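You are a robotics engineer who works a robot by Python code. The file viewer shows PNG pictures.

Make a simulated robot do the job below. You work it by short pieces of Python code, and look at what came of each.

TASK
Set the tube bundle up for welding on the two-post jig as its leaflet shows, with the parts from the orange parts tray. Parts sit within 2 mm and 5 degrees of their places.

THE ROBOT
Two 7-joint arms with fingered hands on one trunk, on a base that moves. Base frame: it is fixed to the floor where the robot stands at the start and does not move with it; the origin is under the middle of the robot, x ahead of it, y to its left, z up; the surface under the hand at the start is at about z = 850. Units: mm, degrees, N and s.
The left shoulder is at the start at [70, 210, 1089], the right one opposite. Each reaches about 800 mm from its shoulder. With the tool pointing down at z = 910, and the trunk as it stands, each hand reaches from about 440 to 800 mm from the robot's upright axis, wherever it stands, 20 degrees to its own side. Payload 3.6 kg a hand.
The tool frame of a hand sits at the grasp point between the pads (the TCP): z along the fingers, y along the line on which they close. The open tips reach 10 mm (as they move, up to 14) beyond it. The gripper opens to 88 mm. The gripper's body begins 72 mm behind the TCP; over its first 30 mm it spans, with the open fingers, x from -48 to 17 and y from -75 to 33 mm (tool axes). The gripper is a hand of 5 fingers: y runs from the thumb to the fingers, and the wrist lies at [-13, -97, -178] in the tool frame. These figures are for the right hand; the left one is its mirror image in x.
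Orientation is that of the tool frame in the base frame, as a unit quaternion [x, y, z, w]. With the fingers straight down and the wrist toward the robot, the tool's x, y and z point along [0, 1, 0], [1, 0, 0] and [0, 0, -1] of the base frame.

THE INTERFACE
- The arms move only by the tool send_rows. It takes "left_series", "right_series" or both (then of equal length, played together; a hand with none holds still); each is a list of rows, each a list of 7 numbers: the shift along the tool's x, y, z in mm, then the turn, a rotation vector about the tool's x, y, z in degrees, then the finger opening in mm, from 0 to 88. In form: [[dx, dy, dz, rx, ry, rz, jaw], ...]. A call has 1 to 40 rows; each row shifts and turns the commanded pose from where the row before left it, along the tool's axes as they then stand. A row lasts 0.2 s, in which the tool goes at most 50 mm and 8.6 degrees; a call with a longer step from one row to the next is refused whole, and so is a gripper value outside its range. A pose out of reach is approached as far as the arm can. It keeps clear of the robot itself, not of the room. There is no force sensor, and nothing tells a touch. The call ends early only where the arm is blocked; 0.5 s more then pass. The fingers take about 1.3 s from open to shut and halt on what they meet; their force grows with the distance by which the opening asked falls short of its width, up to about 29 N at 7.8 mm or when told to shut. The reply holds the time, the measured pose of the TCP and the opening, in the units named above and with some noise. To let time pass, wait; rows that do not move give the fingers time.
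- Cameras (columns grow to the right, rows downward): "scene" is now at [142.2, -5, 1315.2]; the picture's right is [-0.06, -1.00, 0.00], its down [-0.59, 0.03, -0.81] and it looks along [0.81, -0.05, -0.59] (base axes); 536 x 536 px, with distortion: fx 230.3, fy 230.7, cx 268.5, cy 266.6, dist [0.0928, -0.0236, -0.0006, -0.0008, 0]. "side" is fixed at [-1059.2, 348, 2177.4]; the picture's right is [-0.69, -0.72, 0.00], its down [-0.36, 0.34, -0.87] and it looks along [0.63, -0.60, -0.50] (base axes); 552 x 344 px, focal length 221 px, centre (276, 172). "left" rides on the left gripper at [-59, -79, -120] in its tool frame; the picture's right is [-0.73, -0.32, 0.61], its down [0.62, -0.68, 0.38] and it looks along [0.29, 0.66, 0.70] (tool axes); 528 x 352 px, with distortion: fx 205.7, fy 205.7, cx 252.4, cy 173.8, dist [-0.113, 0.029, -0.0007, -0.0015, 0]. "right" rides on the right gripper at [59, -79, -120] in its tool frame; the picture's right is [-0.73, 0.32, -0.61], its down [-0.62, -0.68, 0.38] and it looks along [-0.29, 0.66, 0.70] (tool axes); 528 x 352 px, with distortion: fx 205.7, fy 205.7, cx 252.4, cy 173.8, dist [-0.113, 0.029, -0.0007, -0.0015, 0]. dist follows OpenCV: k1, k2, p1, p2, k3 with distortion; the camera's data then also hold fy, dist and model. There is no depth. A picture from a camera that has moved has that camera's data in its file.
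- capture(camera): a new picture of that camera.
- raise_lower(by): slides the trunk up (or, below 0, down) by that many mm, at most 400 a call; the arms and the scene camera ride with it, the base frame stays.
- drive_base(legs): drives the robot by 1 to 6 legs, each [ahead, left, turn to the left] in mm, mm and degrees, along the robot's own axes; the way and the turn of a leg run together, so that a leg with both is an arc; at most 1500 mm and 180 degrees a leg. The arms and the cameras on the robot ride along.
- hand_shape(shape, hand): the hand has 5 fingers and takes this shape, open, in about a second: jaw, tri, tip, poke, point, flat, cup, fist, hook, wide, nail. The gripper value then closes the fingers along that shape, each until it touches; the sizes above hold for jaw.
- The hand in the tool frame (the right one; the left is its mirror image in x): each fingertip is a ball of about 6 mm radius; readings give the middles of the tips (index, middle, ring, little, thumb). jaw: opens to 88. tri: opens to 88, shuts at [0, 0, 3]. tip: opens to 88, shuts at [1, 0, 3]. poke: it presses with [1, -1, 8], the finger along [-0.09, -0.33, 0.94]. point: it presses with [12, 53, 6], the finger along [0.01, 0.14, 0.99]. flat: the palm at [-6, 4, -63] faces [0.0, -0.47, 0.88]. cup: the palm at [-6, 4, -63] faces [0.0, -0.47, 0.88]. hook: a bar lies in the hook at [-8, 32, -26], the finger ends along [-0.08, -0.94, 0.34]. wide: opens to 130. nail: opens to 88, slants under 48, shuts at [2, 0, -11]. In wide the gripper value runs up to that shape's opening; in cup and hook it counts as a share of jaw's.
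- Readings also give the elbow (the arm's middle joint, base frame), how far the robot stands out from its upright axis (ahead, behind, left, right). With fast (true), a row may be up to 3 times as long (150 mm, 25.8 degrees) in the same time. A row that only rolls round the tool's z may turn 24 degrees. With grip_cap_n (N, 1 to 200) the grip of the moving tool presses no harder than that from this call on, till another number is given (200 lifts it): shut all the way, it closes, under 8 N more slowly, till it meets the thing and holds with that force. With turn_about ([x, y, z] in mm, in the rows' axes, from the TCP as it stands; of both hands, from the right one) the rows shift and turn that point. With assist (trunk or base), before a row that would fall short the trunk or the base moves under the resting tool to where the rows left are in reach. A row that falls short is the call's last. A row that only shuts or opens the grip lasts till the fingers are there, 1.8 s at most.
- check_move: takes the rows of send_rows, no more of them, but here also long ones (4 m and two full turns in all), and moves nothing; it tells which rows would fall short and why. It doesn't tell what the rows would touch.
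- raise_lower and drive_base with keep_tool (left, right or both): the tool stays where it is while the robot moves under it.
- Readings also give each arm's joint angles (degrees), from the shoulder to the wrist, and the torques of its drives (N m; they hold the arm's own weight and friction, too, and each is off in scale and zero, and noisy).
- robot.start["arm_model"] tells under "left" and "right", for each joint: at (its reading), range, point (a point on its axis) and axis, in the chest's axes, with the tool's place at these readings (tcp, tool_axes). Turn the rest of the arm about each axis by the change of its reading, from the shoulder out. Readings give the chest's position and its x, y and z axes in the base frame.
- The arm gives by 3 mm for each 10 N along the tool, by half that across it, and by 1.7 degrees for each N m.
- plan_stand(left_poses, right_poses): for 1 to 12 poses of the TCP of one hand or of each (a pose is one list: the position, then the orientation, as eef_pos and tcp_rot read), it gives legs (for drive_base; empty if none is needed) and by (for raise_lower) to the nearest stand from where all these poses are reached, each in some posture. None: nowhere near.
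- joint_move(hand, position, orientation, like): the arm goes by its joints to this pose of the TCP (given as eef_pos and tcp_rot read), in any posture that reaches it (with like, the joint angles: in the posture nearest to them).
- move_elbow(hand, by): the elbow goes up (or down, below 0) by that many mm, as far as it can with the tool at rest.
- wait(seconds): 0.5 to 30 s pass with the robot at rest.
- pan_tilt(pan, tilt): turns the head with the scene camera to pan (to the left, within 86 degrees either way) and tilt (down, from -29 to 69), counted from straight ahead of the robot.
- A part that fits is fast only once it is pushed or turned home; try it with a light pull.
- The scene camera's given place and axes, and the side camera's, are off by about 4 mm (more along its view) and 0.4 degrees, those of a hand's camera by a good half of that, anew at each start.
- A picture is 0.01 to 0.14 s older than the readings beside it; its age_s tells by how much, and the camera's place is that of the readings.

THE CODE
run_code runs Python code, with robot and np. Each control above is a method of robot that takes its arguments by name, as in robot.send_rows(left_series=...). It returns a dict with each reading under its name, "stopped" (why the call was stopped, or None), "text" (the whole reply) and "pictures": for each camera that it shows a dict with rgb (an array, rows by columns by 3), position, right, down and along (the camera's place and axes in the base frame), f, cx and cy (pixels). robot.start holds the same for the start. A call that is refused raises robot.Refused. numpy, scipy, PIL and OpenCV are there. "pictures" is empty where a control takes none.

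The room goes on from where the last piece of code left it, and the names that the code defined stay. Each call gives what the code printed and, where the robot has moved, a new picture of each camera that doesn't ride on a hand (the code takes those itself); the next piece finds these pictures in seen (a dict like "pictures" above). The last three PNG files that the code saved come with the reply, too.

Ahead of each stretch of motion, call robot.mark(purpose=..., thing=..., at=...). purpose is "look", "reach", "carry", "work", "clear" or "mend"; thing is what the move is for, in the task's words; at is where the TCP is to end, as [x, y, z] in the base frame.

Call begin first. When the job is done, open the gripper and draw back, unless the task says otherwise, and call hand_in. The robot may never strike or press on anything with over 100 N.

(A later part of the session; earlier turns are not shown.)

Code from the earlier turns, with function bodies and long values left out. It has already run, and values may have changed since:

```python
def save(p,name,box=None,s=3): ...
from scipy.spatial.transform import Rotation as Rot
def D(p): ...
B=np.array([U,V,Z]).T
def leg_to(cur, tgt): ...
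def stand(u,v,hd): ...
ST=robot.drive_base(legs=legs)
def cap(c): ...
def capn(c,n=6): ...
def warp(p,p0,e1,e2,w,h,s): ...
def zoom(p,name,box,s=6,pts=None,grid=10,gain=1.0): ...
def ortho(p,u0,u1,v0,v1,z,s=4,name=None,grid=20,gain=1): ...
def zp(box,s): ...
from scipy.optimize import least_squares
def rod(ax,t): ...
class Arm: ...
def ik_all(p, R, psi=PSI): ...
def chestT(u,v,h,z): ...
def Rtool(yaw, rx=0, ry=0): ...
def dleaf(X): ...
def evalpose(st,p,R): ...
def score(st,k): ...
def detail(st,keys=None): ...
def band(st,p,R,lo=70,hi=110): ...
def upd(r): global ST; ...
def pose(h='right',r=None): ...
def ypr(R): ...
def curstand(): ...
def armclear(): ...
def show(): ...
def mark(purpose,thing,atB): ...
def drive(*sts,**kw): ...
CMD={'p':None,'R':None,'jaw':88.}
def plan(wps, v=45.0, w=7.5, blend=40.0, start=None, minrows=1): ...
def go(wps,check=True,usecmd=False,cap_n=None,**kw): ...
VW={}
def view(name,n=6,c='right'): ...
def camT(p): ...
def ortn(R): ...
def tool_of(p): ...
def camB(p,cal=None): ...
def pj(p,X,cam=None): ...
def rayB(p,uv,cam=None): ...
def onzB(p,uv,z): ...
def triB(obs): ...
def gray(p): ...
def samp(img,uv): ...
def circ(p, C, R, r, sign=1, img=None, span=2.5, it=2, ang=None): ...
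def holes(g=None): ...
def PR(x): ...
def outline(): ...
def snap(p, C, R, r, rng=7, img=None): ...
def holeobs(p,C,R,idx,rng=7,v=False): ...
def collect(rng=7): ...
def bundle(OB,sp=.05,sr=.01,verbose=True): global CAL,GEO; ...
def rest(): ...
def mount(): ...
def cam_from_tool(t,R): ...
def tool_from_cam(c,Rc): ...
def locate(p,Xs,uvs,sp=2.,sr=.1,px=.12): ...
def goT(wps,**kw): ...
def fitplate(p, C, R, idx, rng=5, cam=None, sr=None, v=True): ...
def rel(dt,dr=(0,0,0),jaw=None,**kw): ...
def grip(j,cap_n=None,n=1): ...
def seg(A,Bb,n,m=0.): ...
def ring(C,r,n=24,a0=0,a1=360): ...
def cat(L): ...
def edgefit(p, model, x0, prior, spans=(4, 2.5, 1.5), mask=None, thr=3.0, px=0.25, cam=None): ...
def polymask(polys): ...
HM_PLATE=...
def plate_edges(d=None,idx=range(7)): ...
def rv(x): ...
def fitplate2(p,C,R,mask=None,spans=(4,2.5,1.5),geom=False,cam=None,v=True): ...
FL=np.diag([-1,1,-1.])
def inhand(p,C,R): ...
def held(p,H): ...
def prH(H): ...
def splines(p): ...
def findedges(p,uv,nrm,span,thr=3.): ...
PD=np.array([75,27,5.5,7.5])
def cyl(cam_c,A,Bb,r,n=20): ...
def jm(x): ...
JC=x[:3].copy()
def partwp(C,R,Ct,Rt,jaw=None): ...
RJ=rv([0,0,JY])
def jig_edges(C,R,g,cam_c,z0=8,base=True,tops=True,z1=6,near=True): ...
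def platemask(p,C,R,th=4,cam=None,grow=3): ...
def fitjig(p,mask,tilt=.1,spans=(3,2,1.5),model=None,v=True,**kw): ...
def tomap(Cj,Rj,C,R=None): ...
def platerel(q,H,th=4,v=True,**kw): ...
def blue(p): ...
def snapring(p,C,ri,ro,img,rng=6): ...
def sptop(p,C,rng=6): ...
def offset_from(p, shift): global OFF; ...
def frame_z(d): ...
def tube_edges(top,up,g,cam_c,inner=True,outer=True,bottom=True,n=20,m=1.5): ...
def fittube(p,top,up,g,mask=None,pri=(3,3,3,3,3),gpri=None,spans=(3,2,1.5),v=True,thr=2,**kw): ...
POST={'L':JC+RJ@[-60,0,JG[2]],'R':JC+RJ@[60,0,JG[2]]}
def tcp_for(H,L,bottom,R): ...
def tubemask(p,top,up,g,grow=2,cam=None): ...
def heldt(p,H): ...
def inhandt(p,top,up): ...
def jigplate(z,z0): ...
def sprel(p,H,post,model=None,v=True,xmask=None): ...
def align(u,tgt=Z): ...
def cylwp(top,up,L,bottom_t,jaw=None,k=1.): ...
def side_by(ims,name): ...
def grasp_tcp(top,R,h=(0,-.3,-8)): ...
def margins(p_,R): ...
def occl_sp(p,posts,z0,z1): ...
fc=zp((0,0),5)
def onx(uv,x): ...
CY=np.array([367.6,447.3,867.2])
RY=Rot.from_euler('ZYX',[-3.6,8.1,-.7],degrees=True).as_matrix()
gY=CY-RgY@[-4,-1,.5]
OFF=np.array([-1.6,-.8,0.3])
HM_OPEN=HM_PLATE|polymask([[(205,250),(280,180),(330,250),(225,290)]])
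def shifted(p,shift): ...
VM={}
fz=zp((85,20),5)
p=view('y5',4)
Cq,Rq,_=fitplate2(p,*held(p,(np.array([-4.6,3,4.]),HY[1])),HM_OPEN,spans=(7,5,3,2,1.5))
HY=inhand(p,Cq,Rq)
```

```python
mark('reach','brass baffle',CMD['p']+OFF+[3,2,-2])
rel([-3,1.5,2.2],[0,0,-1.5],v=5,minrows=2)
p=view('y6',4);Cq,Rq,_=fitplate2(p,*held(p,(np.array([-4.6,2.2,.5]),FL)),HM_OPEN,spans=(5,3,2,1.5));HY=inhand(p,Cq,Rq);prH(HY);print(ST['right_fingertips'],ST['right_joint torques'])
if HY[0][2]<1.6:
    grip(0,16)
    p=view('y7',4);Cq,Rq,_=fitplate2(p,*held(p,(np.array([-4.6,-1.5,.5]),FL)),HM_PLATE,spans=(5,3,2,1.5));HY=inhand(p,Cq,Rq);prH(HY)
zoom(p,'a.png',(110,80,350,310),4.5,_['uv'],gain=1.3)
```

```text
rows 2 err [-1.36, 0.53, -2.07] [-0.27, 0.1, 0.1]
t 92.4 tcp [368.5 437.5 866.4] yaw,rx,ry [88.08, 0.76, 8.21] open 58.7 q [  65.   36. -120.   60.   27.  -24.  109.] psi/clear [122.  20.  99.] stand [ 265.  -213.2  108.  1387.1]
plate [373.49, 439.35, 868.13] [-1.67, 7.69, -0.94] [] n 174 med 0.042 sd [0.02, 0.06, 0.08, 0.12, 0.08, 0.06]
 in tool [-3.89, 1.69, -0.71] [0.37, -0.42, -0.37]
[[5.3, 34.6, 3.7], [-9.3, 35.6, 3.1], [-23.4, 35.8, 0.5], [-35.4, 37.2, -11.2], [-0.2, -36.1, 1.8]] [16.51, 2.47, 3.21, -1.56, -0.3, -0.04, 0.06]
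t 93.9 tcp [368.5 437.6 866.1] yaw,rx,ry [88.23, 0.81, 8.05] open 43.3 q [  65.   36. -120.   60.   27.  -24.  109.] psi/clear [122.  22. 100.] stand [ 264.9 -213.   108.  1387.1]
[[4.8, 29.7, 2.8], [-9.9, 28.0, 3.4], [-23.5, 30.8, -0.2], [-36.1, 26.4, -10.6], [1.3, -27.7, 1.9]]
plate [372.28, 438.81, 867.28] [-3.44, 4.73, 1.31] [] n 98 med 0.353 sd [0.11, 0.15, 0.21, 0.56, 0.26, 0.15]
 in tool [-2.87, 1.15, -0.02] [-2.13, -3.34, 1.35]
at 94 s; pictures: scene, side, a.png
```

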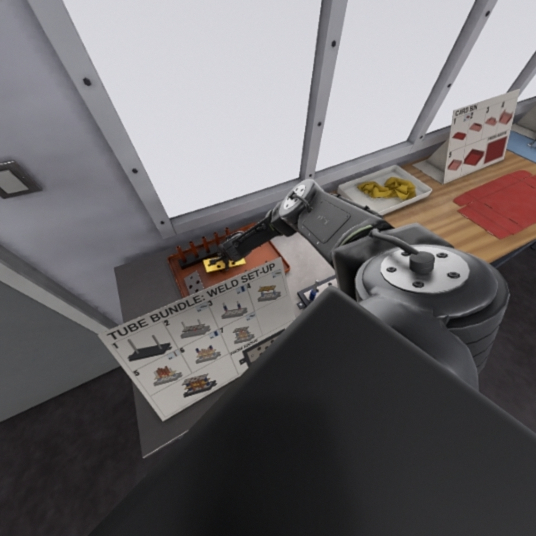

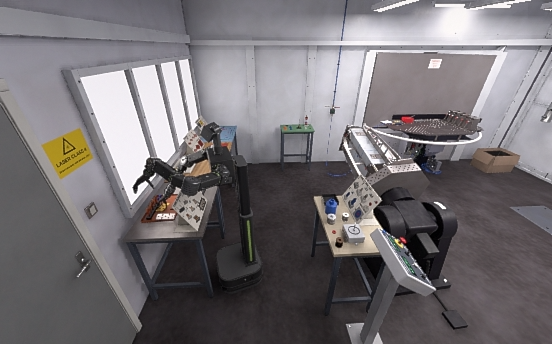

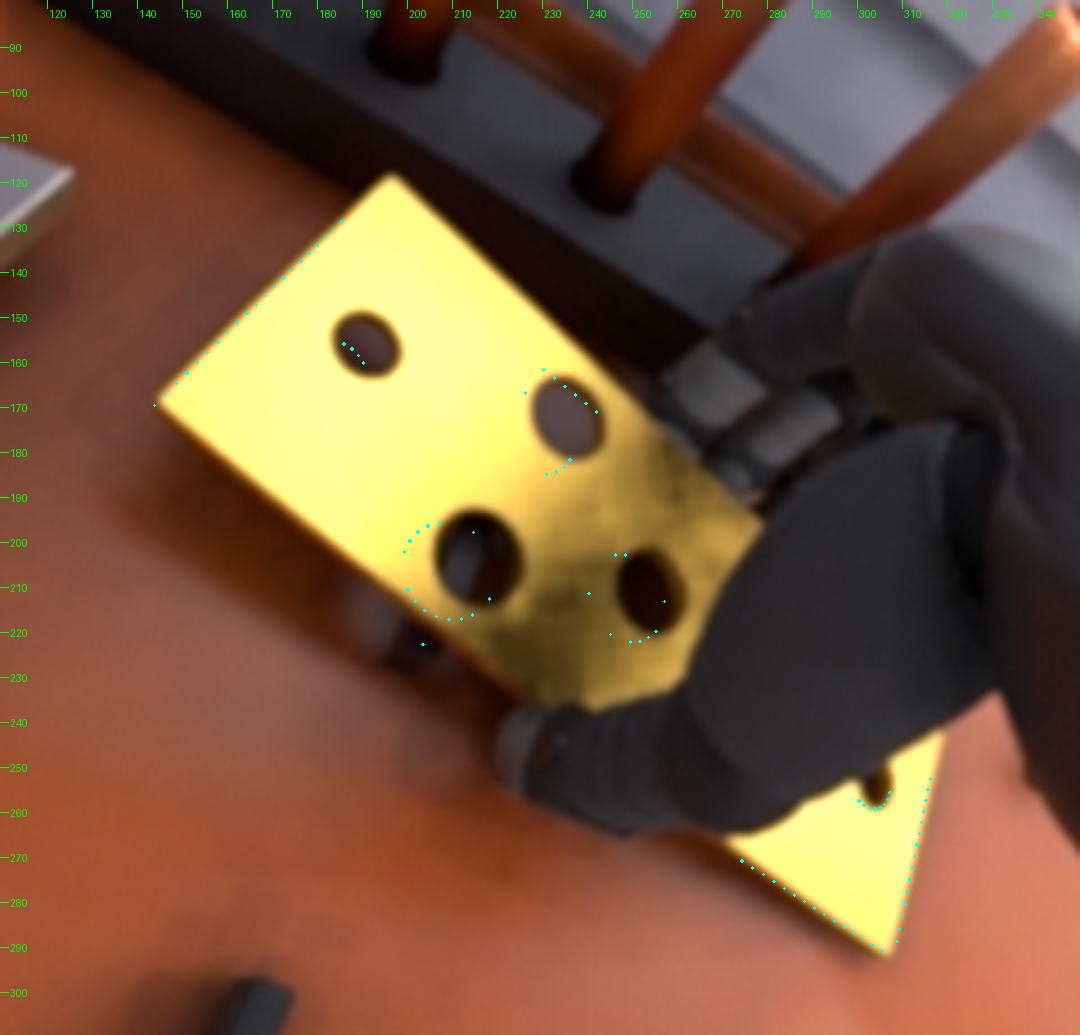

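```python
def pnp(p,Xs,uvs,C,R):
    Xs=np.array(Xs,float);f=lambda x:(pj(p,Xs@(rv(x[3:])@R).T+C+x[:3])-np.array(uvs)).ravel()
    s_=least_squares(f,np.zeros(6));return C+s_.x[:3],rv(s_.x[3:])@R
fz=zp((110,80),4.5);H_=holes()
Cq,Rq=pnp(p,[[-75,27,0],[-75,-27,0],[75,-27,0],H_[0],H_[1],H_[2],H_[3]],[fz(393,172),fz(155,400),fz(890,958),fz(366,344),fz(568,417),fz(479,558),fz(651,590)],Cq,Rq)
HM_P2=polymask([[(254,168),(262,150),(300,120),(527,120),(527,351),(370,351),(370,228),(320,246),(290,262),(280,269),(262,269),(245,270),(217,260),(217,236),(232,232),(256,228),(262,206),(275,192)]])
Cq,Rq,i=fitplate2(p,Cq,Rq,HM_P2,spans=(3,2,1.5));HY=inhand(p,Cq,Rq);prH(HY)
E=np.array([[x_,y_,0] for x_,y_ in [(-10,27),(5,27),(20,27),(-4,-27)]])@HY[1].T+HY[0];print(E)
zoom(p,'a.png',(190,140,300,280),8,i['uv'],gain=2.2)
```

```text
plate [374.34, 439.79, 871.61] [-3.89, 9.18, 3.1] [] n 207 med 0.064 sd [0.02, 0.06, 0.07, 0.11, 0.07, 0.05]
 in tool [-4.27, 2.14, -4.61] [-4.05, 1.09, 1.83]
[[  4.8  29.4  -6.7]
 [-10.1  28.9  -6.4]
 [-25.1  28.4  -6.1]
 [  0.6 -24.7  -2.8]]
at 94 s; pictures: a.png
```

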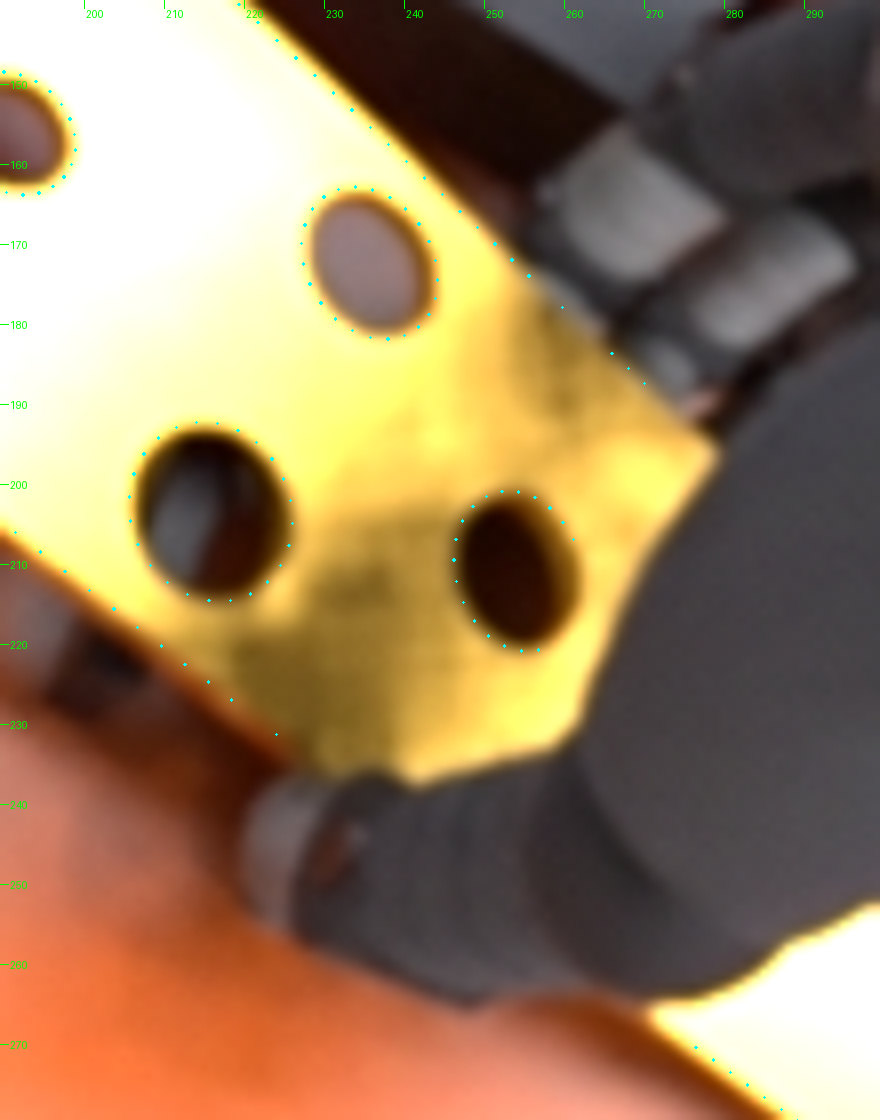

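```python
mark('carry','brass baffle',JC+[0,0,50])
OFF=np.array([-1.6,-.3,-.3])
def tcp_plate(H,C,R):
    Rt=R@H[1].T;return np.array(C)-Rt@H[0],Rt
c0=CMD['p']+OFF;tj,Rj=tcp_plate(HY,JC+[0,45,145],RJ)
goT([(c0+[2,-2,50],CMD['R'],None),([540,345,1005],Rj,None),(tj,Rj,None)],v=36,blend=40,cap_n=11)
p=view('y8');Cq,Rq,i=fitplate2(p,*held(p,HY),HM_P2,spans=(5,3,2,1.5));HY=inhand(p,Cq,Rq);prH(HY);print(ST['right_fingertips'])
zoom(p,'a.png',(20,80,340,352),3.7,i['uv'],gain=1.1)
```

```text
rows 14 err [-1.86, -0.71, 1.8] [0.12, 0.12, -0.21]
t 97.2 tcp [ 641.2  201.7 1008.6] yaw,rx,ry [92.0, 3.94, -0.91] open 41.1 q [  78.  111. -124.  120.   27.  -27.   65.] psi/clear [121. 157. 343.] stand [ 266.9 -215.   108.  1387.4]
plate [647.11, 204.85, 1013.12] [-1.36, 1.78, 5.55] [] n 136 med 0.411 sd [0.05, 0.12, 0.17, 0.51, 0.18, 0.1]
 in tool [-5.83, 2.91, -4.25] [-9.31, 2.77, 3.53]
[[5.5, 28.2, 3.1], [-8.4, 27.0, 4.5], [-23.6, 31.5, 0.9], [-35.0, 26.1, -9.4], [-0.4, -28.1, 2.1]]
at 97 s; pictures: scene, side, a.png
```

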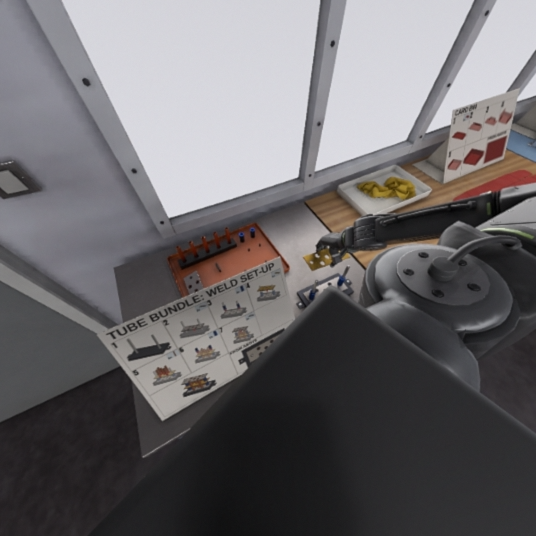

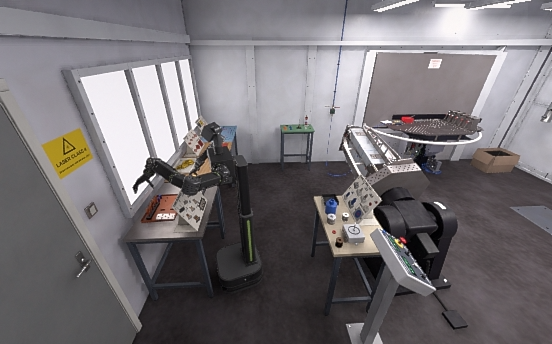

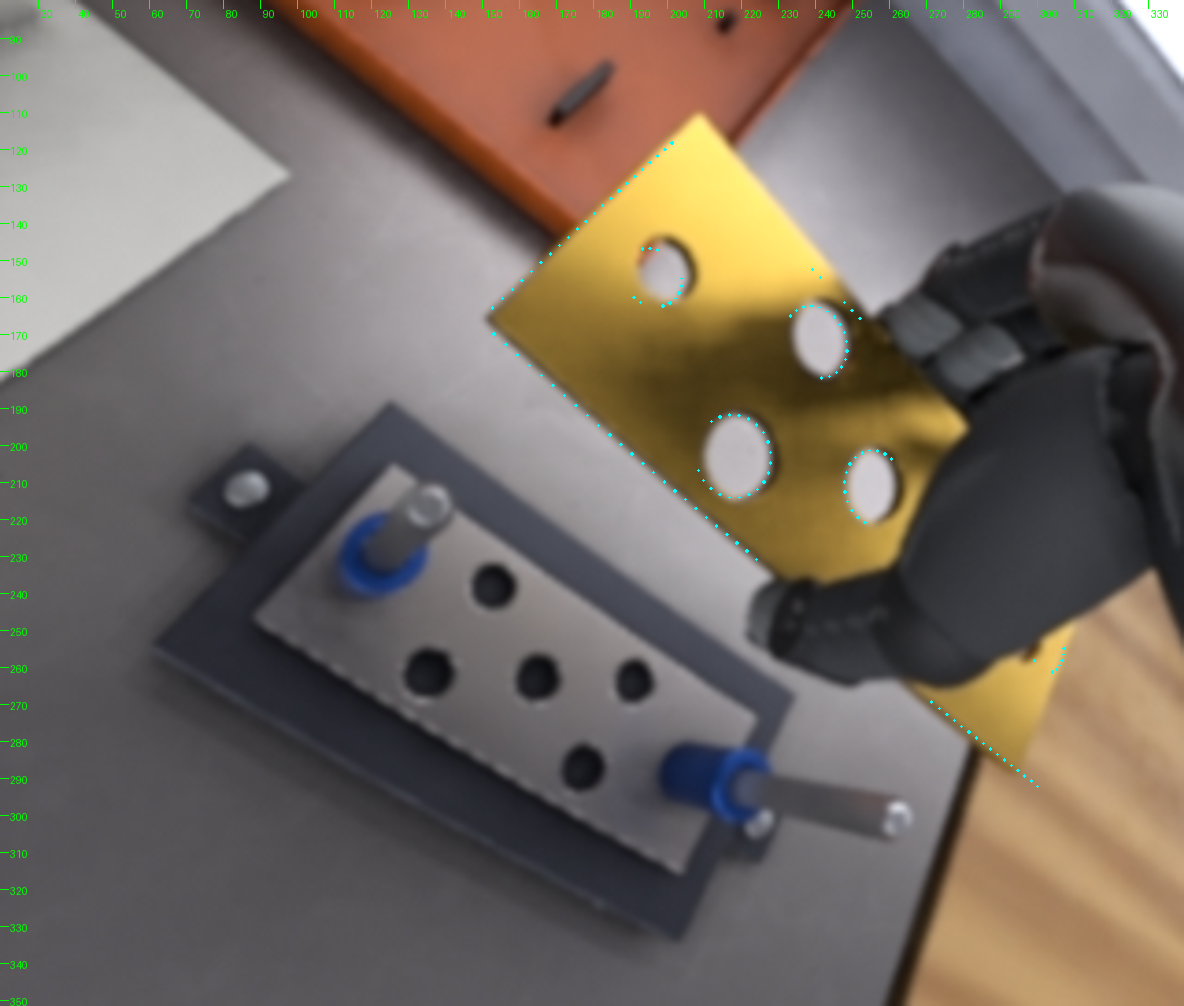

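```python
fz=zp((20,80),3.7)
Cq,Rq=pnp(p,[[-75,27,0],[-75,-27,0],[75,-27,0],H_[0],H_[1],H_[2],H_[3]],[fz(700,111),fz(485,318),fz(1020,772),fz(667,272),fz(822,338),fz(741,457),fz(874,485)],Cq,Rq)
HM_P2=polymask([[(250,163),(262,150),(300,120),(527,120),(527,351),(370,351),(370,228),(320,244),(290,262),(280,269),(262,269),(245,270),(217,260),(217,236),(232,232),(256,228),(262,206),(275,192)]])
Cq,Rq,i=fitplate2(p,Cq,Rq,HM_P2,spans=(3,2,1.5));HY=inhand(p,Cq,Rq);prH(HY)
print(np.array([[x_,y_,0] for x_,y_ in [(-10,27),(5,27),(20,27),(-4,-27)]])@HY[1].T+HY[0])
rest();p=view('y9');Cq,Rq,i=fitplate2(p,*held(p,HY),HM_P2,spans=(4,3,2,1.5));HY=inhand(p,Cq,Rq);prH(HY);show();print(ST['right_fingertips'])
zoom(p,'a.png',(140,100,330,300),5.5,i['uv'],gain=1.5)
```

```text
plate [647.19, 203.59, 1014.64] [0.84, 9.38, 7.5] [] n 185 med 0.199 sd [0.04, 0.11, 0.15, 0.25, 0.12, 0.09]
 in tool [-5.89, 1.56, -5.69] [-11.31, 10.39, 1.62]
[[  2.7  28.1 -12.7]
 [-12.   28.  -10. ]
 [-26.8  27.8  -7.2]
 [ -0.7 -24.9  -1.2]]
plate [647.17, 203.89, 1014.48] [0.57, 9.34, 7.57] [] n 185 med 0.211 sd [0.04, 0.11, 0.15, 0.26, 0.12, 0.09]
 in tool [-5.84, 1.66, -5.59] [-11.47, 10.31, 1.84]
t 97.7 tcp [ 641.3  201.9 1008.5] yaw,rx,ry [92.0, 3.94, -0.91] open 41.1 q [  78.  111. -124.  120.   27.  -27.   64.] psi/clear [121. 157. 343.] stand [ 266.9 -214.7  108.  1387.5]
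[[5.5, 28.2, 3.1], [-8.4, 27.0, 4.5], [-23.6, 31.5, 0.9], [-35.0, 26.1, -9.4], [-0.4, -28.1, 2.1]]
at 98 s; pictures: scene, side, a.png
```

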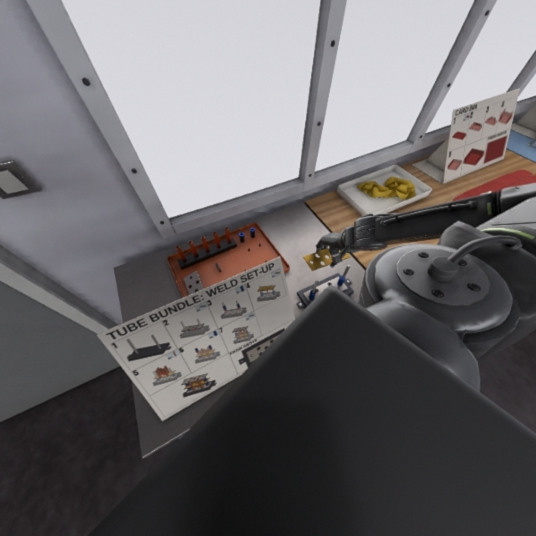

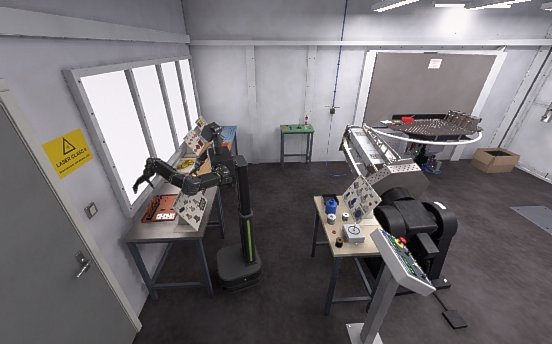

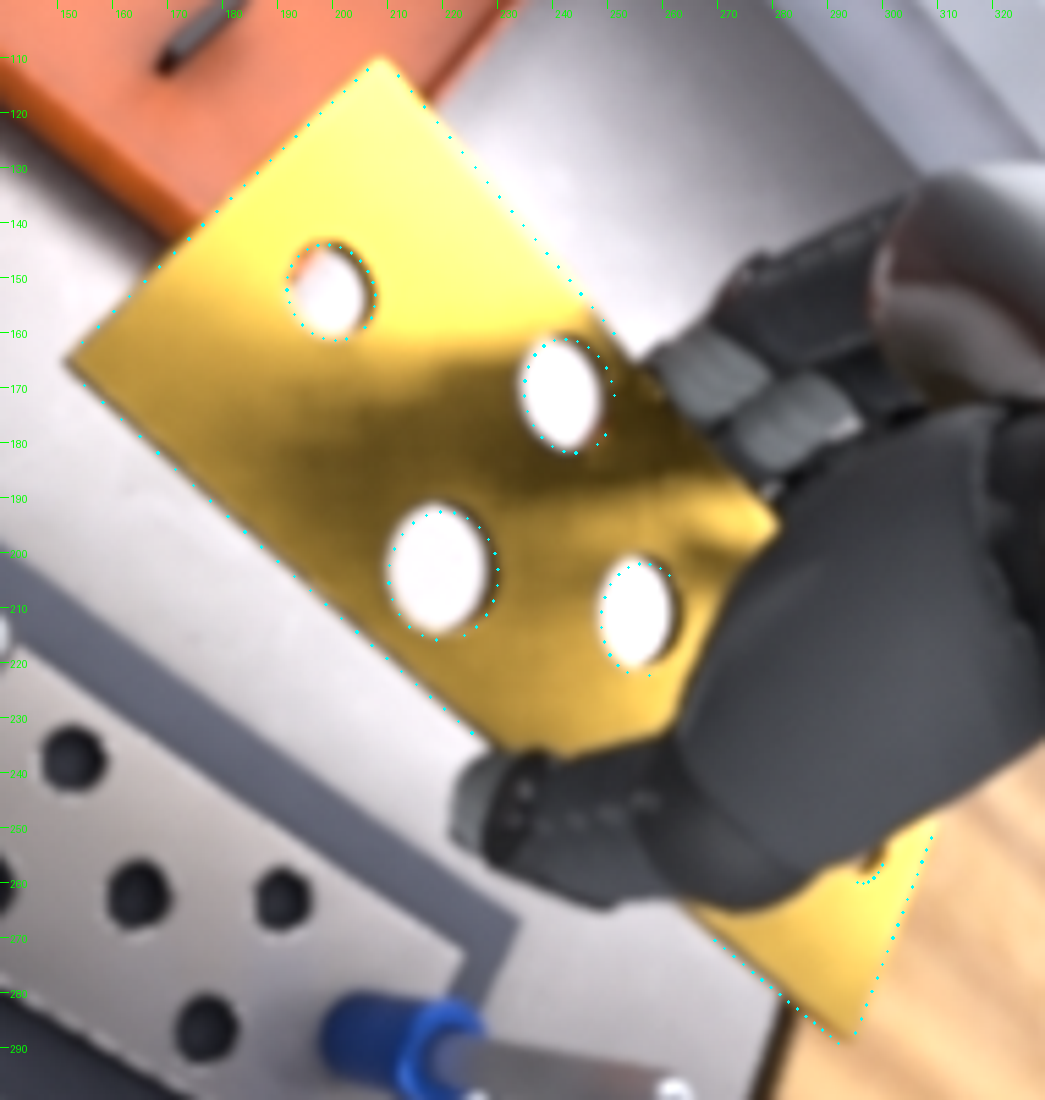

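```python
def plate_sil(cl,th,idx=range(7)):
    a_,b_,r1,r2=PD;H=holes([60,28,15]);L=[]
    for A_,B_,n_,k in [([-a_,b_],[a_,b_],[0,1],60),([a_,b_],[a_,-b_],[1,0],22),([a_,-b_],[-a_,-b_],[0,-1],60),([-a_,-b_],[-a_,b_],[-1,0],22)]:
        z=-th if (cl[:2]-A_)@np.array(n_)>0 else 0
        L.append(seg([*A_,z],[*B_,z],k,3))
    for i in idx:
        r=r1 if i in (0,6) else r2;az=np.degrees(np.arctan2(cl[1]-H[i,1],cl[0]-H[i,0]))
        sh=th*np.hypot(*(cl[:2]-H[i,:2]))/cl[2];w=np.degrees(np.arccos(min(.99,sh/2/r)))-8
        L+=[ring(H[i],r,12,az-w,az+w),ring(H[i]+[0,0,-th],r,12,az+180-w,az+180+w)]
    return cat(L)
def fitsil(p,C,R,th,mask=None,spans=(3,2,1.5),fitth=False,v=True):
    cc=camB(p)[0]
    def model(x):
        Rx=rv(x[3:6])@R;X,T=plate_sil(Rx.T@(cc-C-x[:3]),x[6]);return X@Rx.T+C+x[:3],T@Rx.T
    x,i=edgefit(p,model,np.r_[np.zeros(6),th],[10]*6+[2 if fitth else .001],spans,mask)
    C2=C+x[:3];R2=rv(x[3:6])@R
    if v: print('sil',C2.round(2).tolist(),Rot.from_matrix(R2).as_euler('ZYX',degrees=True).round(2).tolist(),'th',x[6].round(2),'n',i['n'],'med',i['med'],'sd',i['sd'])
    return C2,R2,i
fitsil(p,Cq,Rq,3,HM_P2,fitth=True)
Cq,Rq,i=fitsil(p,Cq,Rq,3,HM_P2);HY=inhand(p,Cq,Rq);prH(HY)
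mk=HM_P2|platemask(p,Cq,Rq,3)|occl_sp(p,'LR',7,48)
Cj,Rj,ij=fitjig(p,mk,.1,model=jigplate(6.8,52));Cm,Rm_=tomap(Cj,Rj,Cq,Rq);print(Cm-JC)
go([partwp(Cm,Rm_,JC+[0,25,142],RJ),partwp(Cm,Rm_,JC+[0,0,132],RJ)],usecmd=True,v=14,w=3.5,blend=10)
p=view('y10');Cq,Rq,i=fitsil(p,*held(p,HY),3,HM_P2,spans=(5,3,2,1.5));HY=inhand(p,Cq,Rq);prH(HY)
zoom(p,'a.png',(70,80,340,340),4.4,i['uv'],gain=1.2)
```

```text
sil [647.22, 205.32, 1013.32] [0.19, 8.44, 7.55] th 3.16 n 183 med 0.101 sd [0.04, 0.07, 0.1, 0.18, 0.08, 0.06, 0.1]
sil [647.22, 205.29, 1013.3] [0.19, 8.43, 7.58] th 3.0 n 183 med 0.098 sd [0.04, 0.07, 0.1, 0.2, 0.08, 0.06, 0.0]
 in tool [-5.91, 3.13, -4.5] [-11.5, 9.38, 2.19]
jig shift [-1.09, 0.49, -1.11, -0.01, 0.0, -0.03] n 439 med 0.18 sd [0.08, 0.06, 0.14, 0.04, 0.05, 0.04]
[  2.7  45.1 148.4]
rows 7 err [-1.99, -2.37, 0.49] [0.08, 0.19, 0.05]
t 99.6 tcp [639.5 153.9 990.6] yaw,rx,ry [91.88, 11.78, -9.06] open 41.3 q [  74.  109. -126.  126.   22.  -40.   67.] psi/clear [125. 143. 343.] stand [ 266.8 -214.5  108.  1387.5]
sil [645.53, 160.51, 994.69] [0.31, 0.66, 0.27] th 3.0 n 179 med 0.177 sd [0.08, 0.08, 0.15, 0.24, 0.11, 0.06, 0.0]
 in tool [-6.01, 3.38, -4.38] [-11.8, 9.89, 2.3]
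at 100 s; pictures: scene, side, a.png
```

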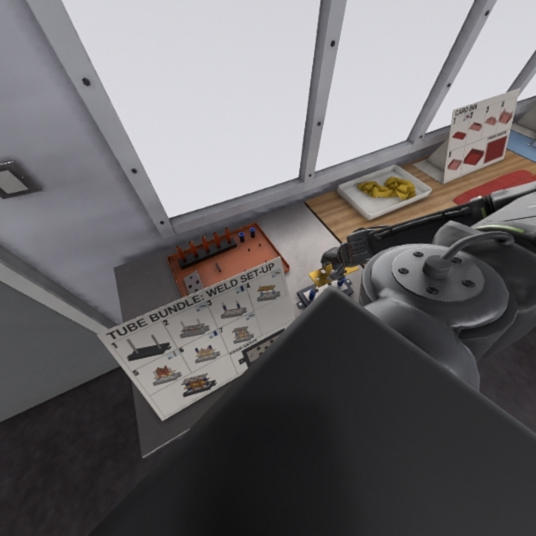

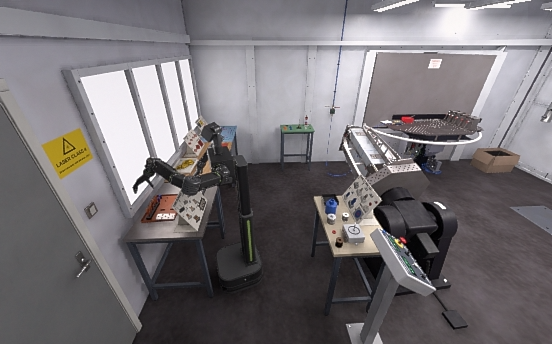

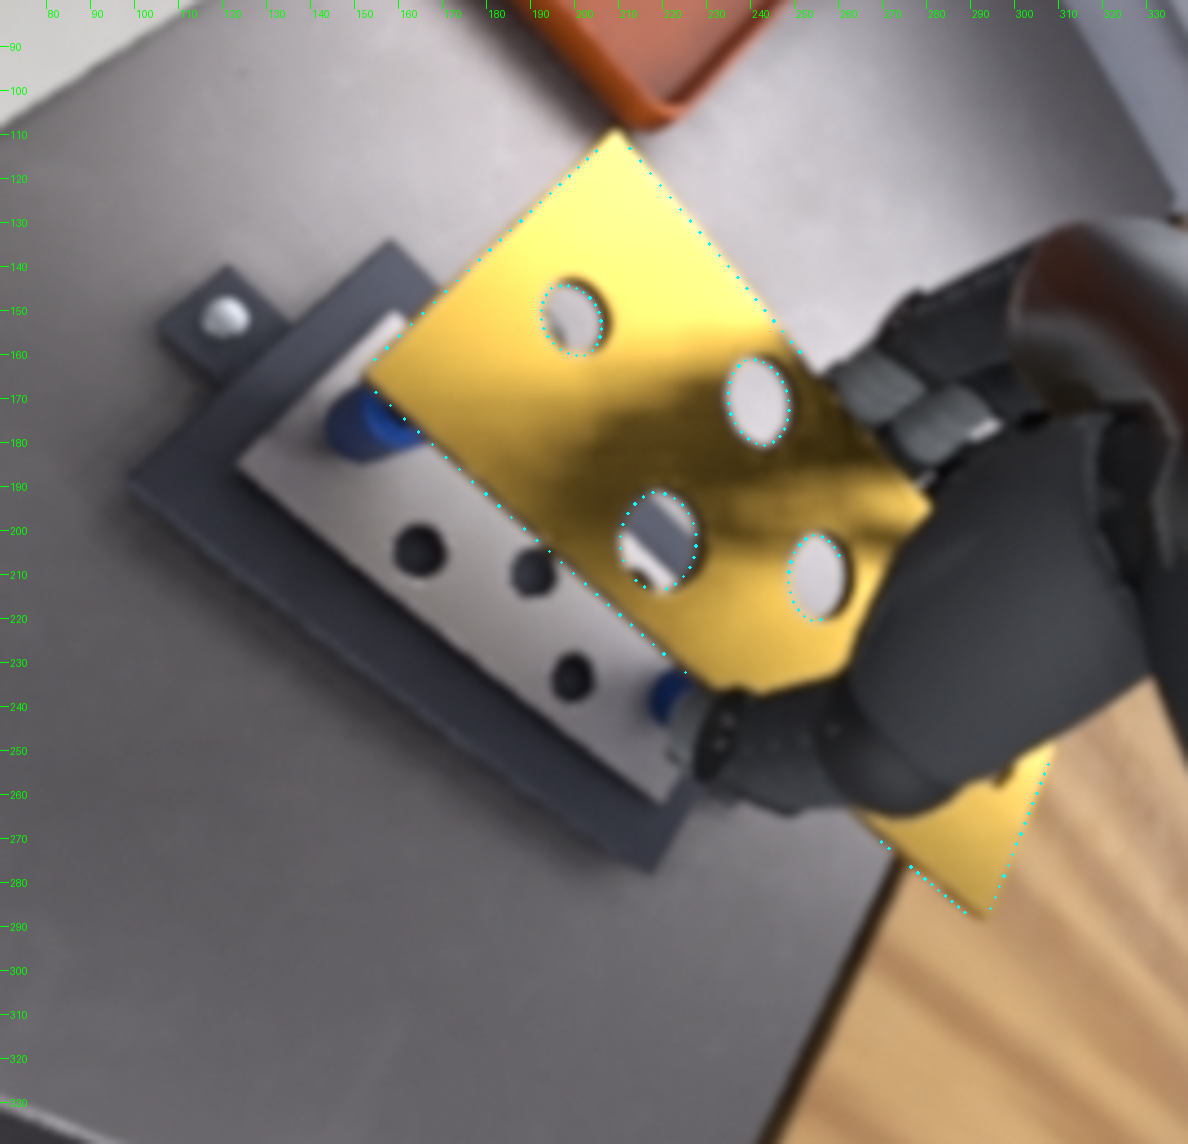

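```python
def platerel2(q,H,th,hm,model,xm=None,spans=(4,3,2,1.5),sil=True):
    Cp,Rp,ip=(fitsil(q,*held(q,H),th,hm,spans=spans,v=False) if sil else fitplate2(q,*held(q,H),hm,spans=spans,v=False));H2=inhand(q,Cp,Rp)
    mk=hm|platemask(q,Cp,Rp,th)
    if xm is not None: mk=mk|xm
    Cj,Rj,ij=fitjig(q,mk,.1,model=model,spans=(4,3,2,1.5));Cm,Rm_=tomap(Cj,Rj,Cp,Rp)
    print('   plate rel jig',(Cm-JC).round(2).tolist(),Rot.from_matrix(RJ.T@Rm_).as_rotvec(degrees=True).round(2).tolist(),'med',ip['med'],'holes',[(Cm+Rm_@[s_,0,0]-POST[k]).round(2).tolist() for k,s_ in (('L',-60),('R',60))]);prH(H2)
    return Cm,Rm_,H2,np.vstack([ip['uv'],ij['uv']])
Cm,Rm_,HY,uv=platerel2(p,HY,3,HM_P2,jigplate(6.8,52),occl_sp(p,'LR',7,48))
platerel2(p,HY,3,HM_P2,jigplate(6.8,52),occl_sp(p,'LR',7,48),sil=False)
zoom(p,'a.png',(90,100,320,300),5.2,uv,gain=1.5)
```

```text
jig shift [0.04, 0.93, -1.28, -0.05, -0.05, 0.03] n 208 med 0.108 sd [0.18, 0.21, 0.21, 0.13, 0.11, 0.05]
   plate rel jig [-0.04, -0.19, 129.94] [0.32, 0.71, -0.13] med 0.177 holes [[-0.04, -0.06, 11.89], [-0.05, -0.32, 10.4]]
 in tool [-6.01, 3.38, -4.38] [-11.8, 9.89, 2.3]
jig shift [0.05, 0.93, -1.28, -0.05, -0.05, 0.03] n 204 med 0.11 sd [0.18, 0.21, 0.21, 0.13, 0.1, 0.05]
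   plate rel jig [-0.21, -0.82, 130.56] [-0.22, 1.11, -0.37] med 0.291 holes [[-0.2, -0.43, 12.92], [-0.22, -1.21, 10.6]]
 in tool [-5.91, 2.64, -4.88] [-11.26, 10.32, 2.46]
at 100 s; pictures: a.png
```

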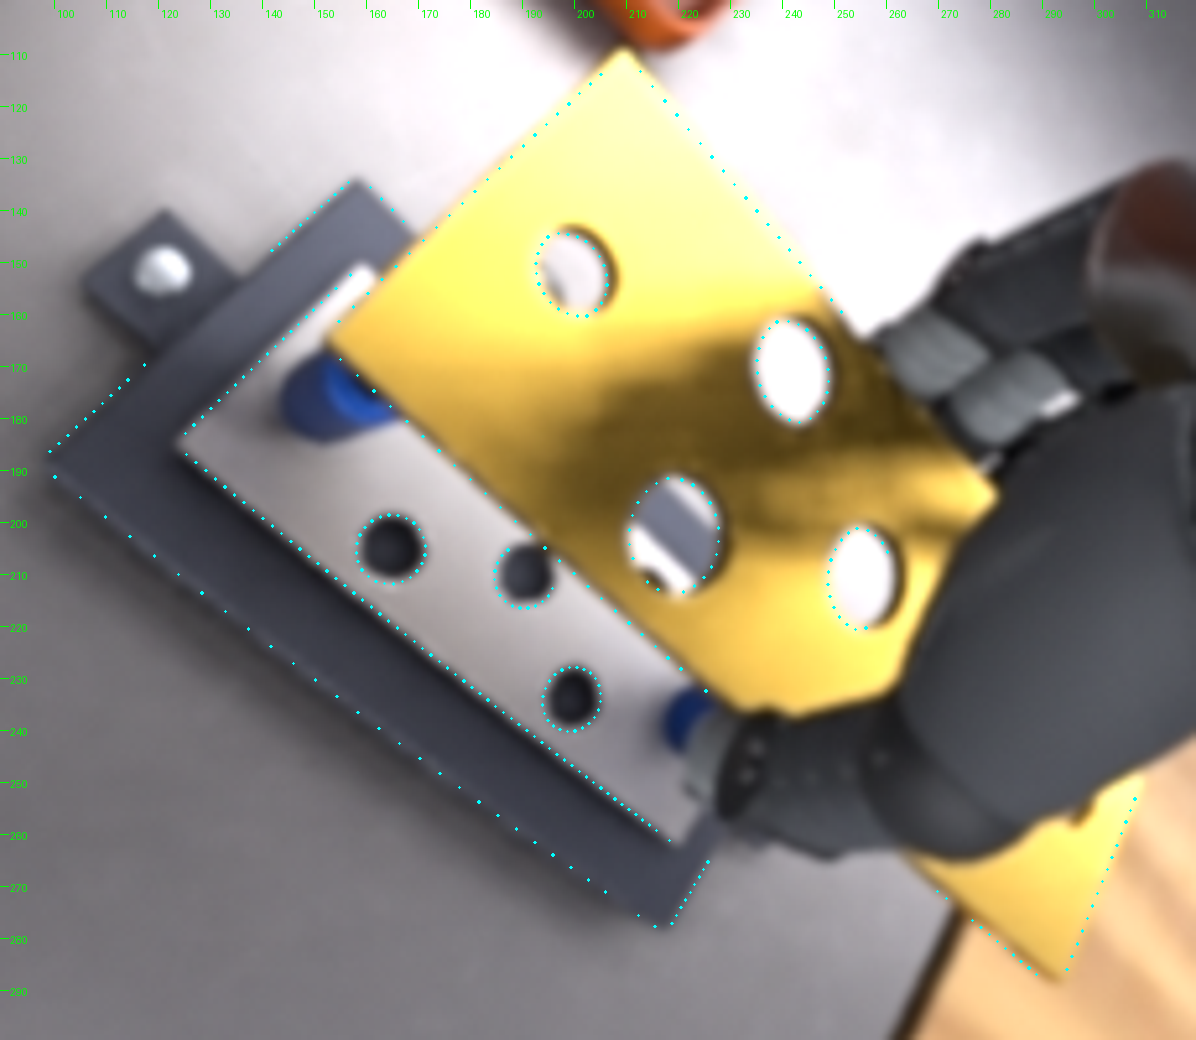

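```python
go([partwp(Cm,Rm_,JC+[0,.15,124],RJ),partwp(Cm,Rm_,JC+[0,.15,110],RJ)],usecmd=True,v=4.5,blend=1)
p=view('y11');Cm,Rm_,HY,uv=platerel2(p,HY,3,HM_P2,jigplate(6.8,52),occl_sp(p,'LR',7,48))
zoom(p,'a.png',(90,90,330,300),5,gain=1.3)
```

```text
rows 7 err [-3.31, -0.53, -0.44] [-0.17, 0.16, -0.21]
t 101.3 tcp [638.3 156.  969.7] yaw,rx,ry [91.6, 12.36, -9.79] open 41.4 q [  70.  104. -126.  122.   17.  -39.   75.] psi/clear [130. 131. 338.] stand [ 267.9 -213.7  108.  1388. ]
jig shift [-0.86, -0.7, -1.76, -0.33, -0.02, -0.01] n 197 med 0.11 sd [0.16, 0.46, 0.19, 0.28, 0.09, 0.05]
   plate rel jig [0.08, 0.15, 110.18] [0.1, 0.01, -0.24] med 0.17 holes [[0.08, 0.4, -8.6], [0.08, -0.11, -8.63]]
 in tool [-6.16, 3.26, -4.46] [-11.95, 9.95, 2.41]
at 101 s; pictures: scene, side, a.png
```

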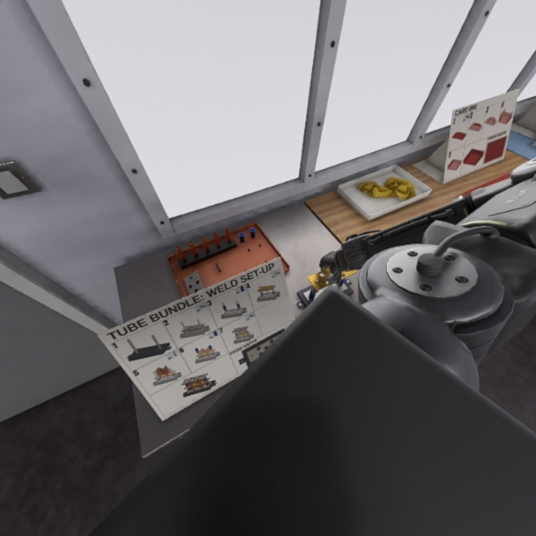

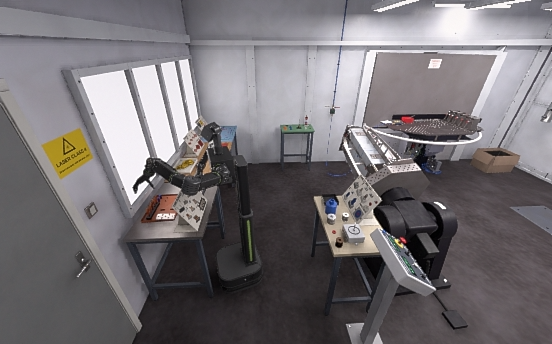

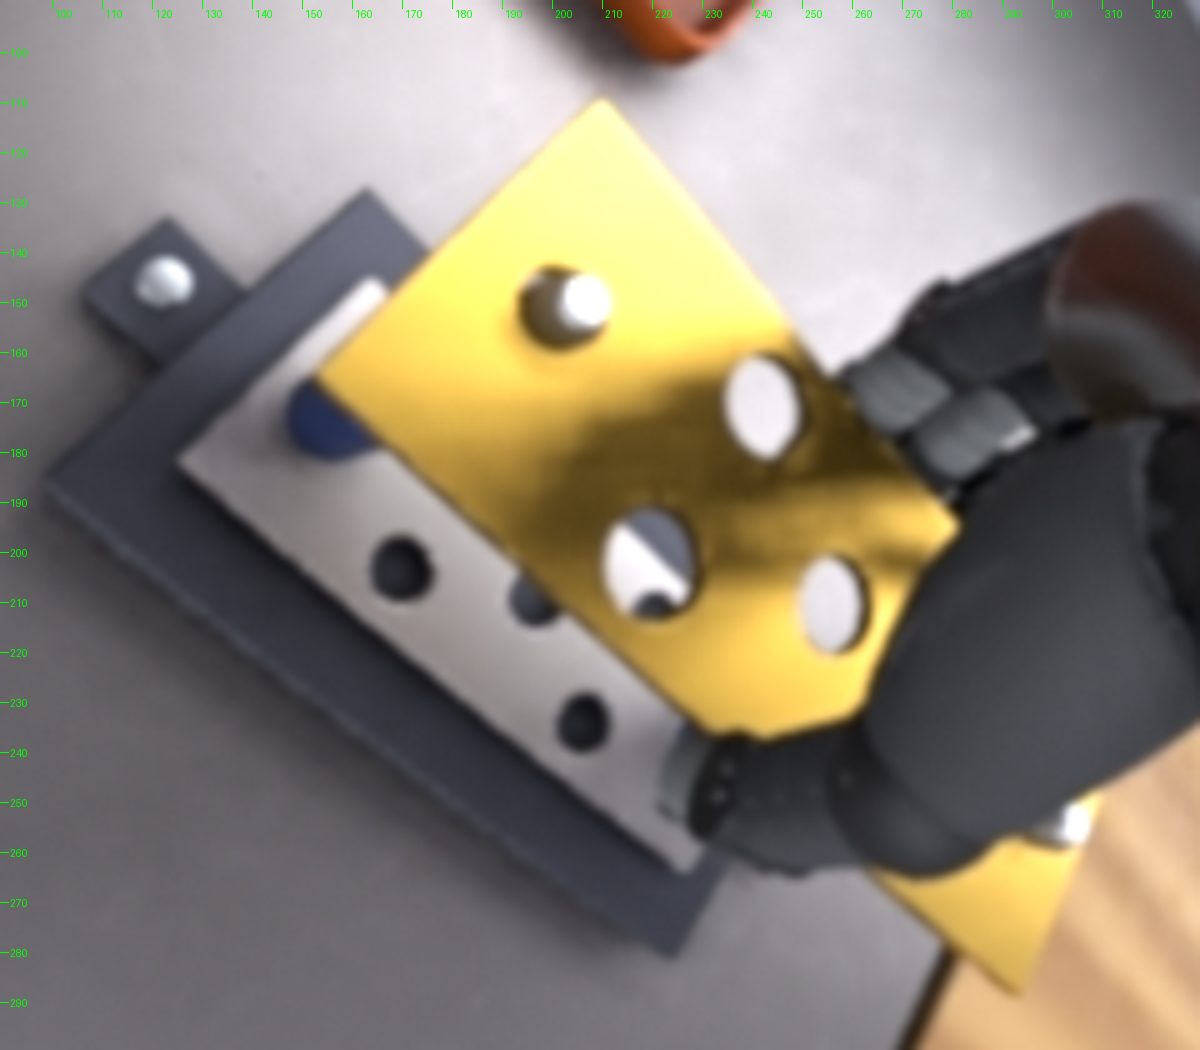

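```python
go([partwp(Cm,Rm_,JC+[0,.1,52.3],Rm_)],usecmd=True,v=14)
p=view('y12',4);Cm,Rm_,HY2,uv=platerel2(p,HY,3,HM_P2,jigplate(6.8,52),occl_sp(p,'LR',7,48),sil=False)
mark('clear','brass baffle',CMD['p']+OFF+[0,0,70])
grip(76)
p=view('y13');HM_O2=HM_PLATE|polymask([[(205,255),(280,180),(330,250),(225,290)]])
Cm,Rm_,_h,uv=platerel2(p,inhand(p,JC+[-1,0,50],RJ),3,HM_O2,jigplate(6.8,52),occl_sp(p,'LR',7,48),sil=False)
zoom(p,'a.png',(90,60,350,310),4.5,uv,gain=1.2)
```

```text
rows 6 err [-0.13, 1.29, 1.25] [-0.17, 0.16, -0.21]
t 103.0 tcp [641.4 157.8 913.5] yaw,rx,ry [91.6, 12.36, -9.79] open 41.2 q [  65.   91. -131.  113.    2.  -36.   97.] psi/clear [142. 116. 318.] stand [ 267.8 -215.4  108.  1389.7]
jig shift [-1.18, 0.2, -1.37, -0.02, -0.06, 0.02] n 177 med 0.158 sd [0.05, 0.08, 0.13, 0.07, 0.04, 0.04]
   plate rel jig [0.1, 0.94, 53.94] [0.49, 1.05, 0.28] med 0.194 holes [[0.12, 0.64, -63.76], [0.09, 1.24, -65.97]]
 in tool [-6.1, 3.53, -5.08] [-12.6, 10.95, 1.84]
t 104.4 tcp [641.5 158.2 913.7] yaw,rx,ry [91.6, 12.36, -9.79] open 76.6 q [  65.   91. -131.  113.    2.  -36.   96.] psi/clear [142. 116. 318.] stand [ 267.5 -215.1  108.  1389.7]
[[4.7, 43.8, 4.2], [-9.0, 42.3, 2.9], [-22.4, 45.3, -0.1], [-36.7, 44.1, -13.8], [-0.2, -44.9, 3.5]]
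jig shift [-1.3, 0.25, -1.16, -0.09, -0.02, 0.01] n 152 med 0.138 sd [0.06, 0.11, 0.14, 0.09, 0.04, 0.05]
   plate rel jig [-0.08, -0.11, 52.85] [0.13, -0.04, -0.41] med 0.275 holes [[-0.08, 0.32, -66.0], [-0.08, -0.54, -65.91]]
 in tool [-5.45, 2.39, -3.75] [-12.09, 9.96, 2.64]
at 104 s; pictures: scene, side, a.png
```

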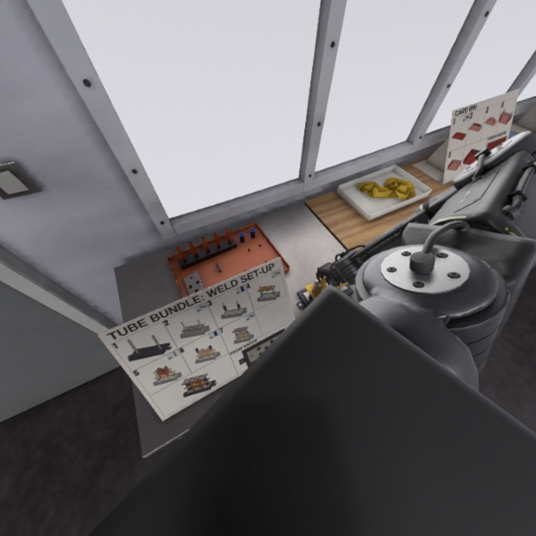

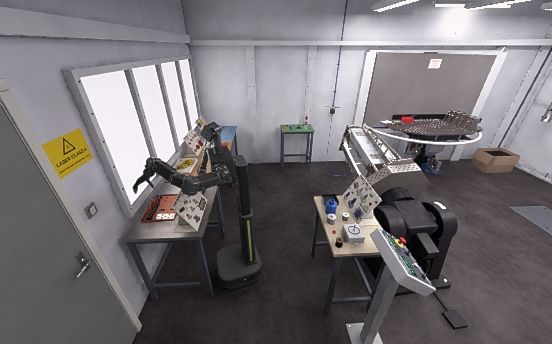

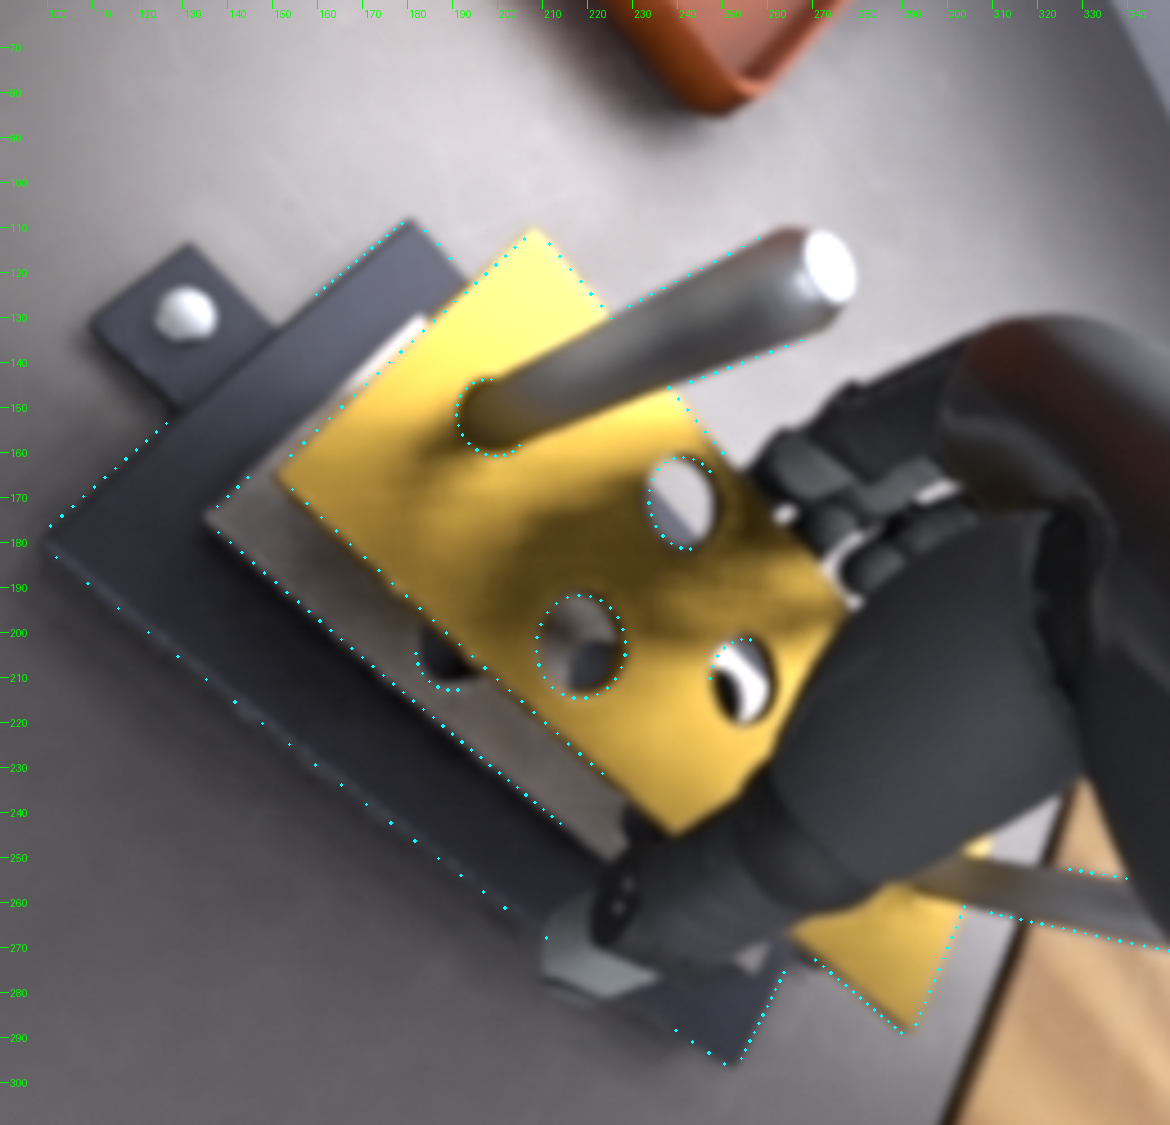

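```python
mark('reach','first tube',[422.5,517,952])
OFF=np.array([-1.6,-.4,-.2]);Rg=Rtool(100)
goT([(CMD['p']+OFF+[0,0,85],CMD['R'],None),([560,320,1020],Rtool(96),None),([430,495,1005],Rg,None)],v=42,blend=30)
upd(robot.hand_shape(shape='tri',hand='right'));CMD['jaw']=88.;show()
p=view('t1');save(p,'r.png',None,2)
```

```text
rows 13 err [-3.25, -0.68, 1.6] [-0.15, 0.05, -0.13]
t 107.6 tcp [ 428.4  494.7 1006.8] yaw,rx,ry [99.87, 0.14, 0.08] open 76.4 q [  75.   51. -105.   69.   58.  -32.   51.] psi/clear [107. 120. 184.] stand [ 264.9 -213.8  108.  1388. ]
t 108.5 tcp [ 429.6  495.6 1005.7] yaw,rx,ry [99.75, 0.03, 0.11] open 82.9 q [  75.   51. -105.   69.   58.  -32.   51.] psi/clear [109. 121. 184.] stand [ 265.  -213.7  108.  1388. ]
at 108 s; pictures: scene, side, r.png
```

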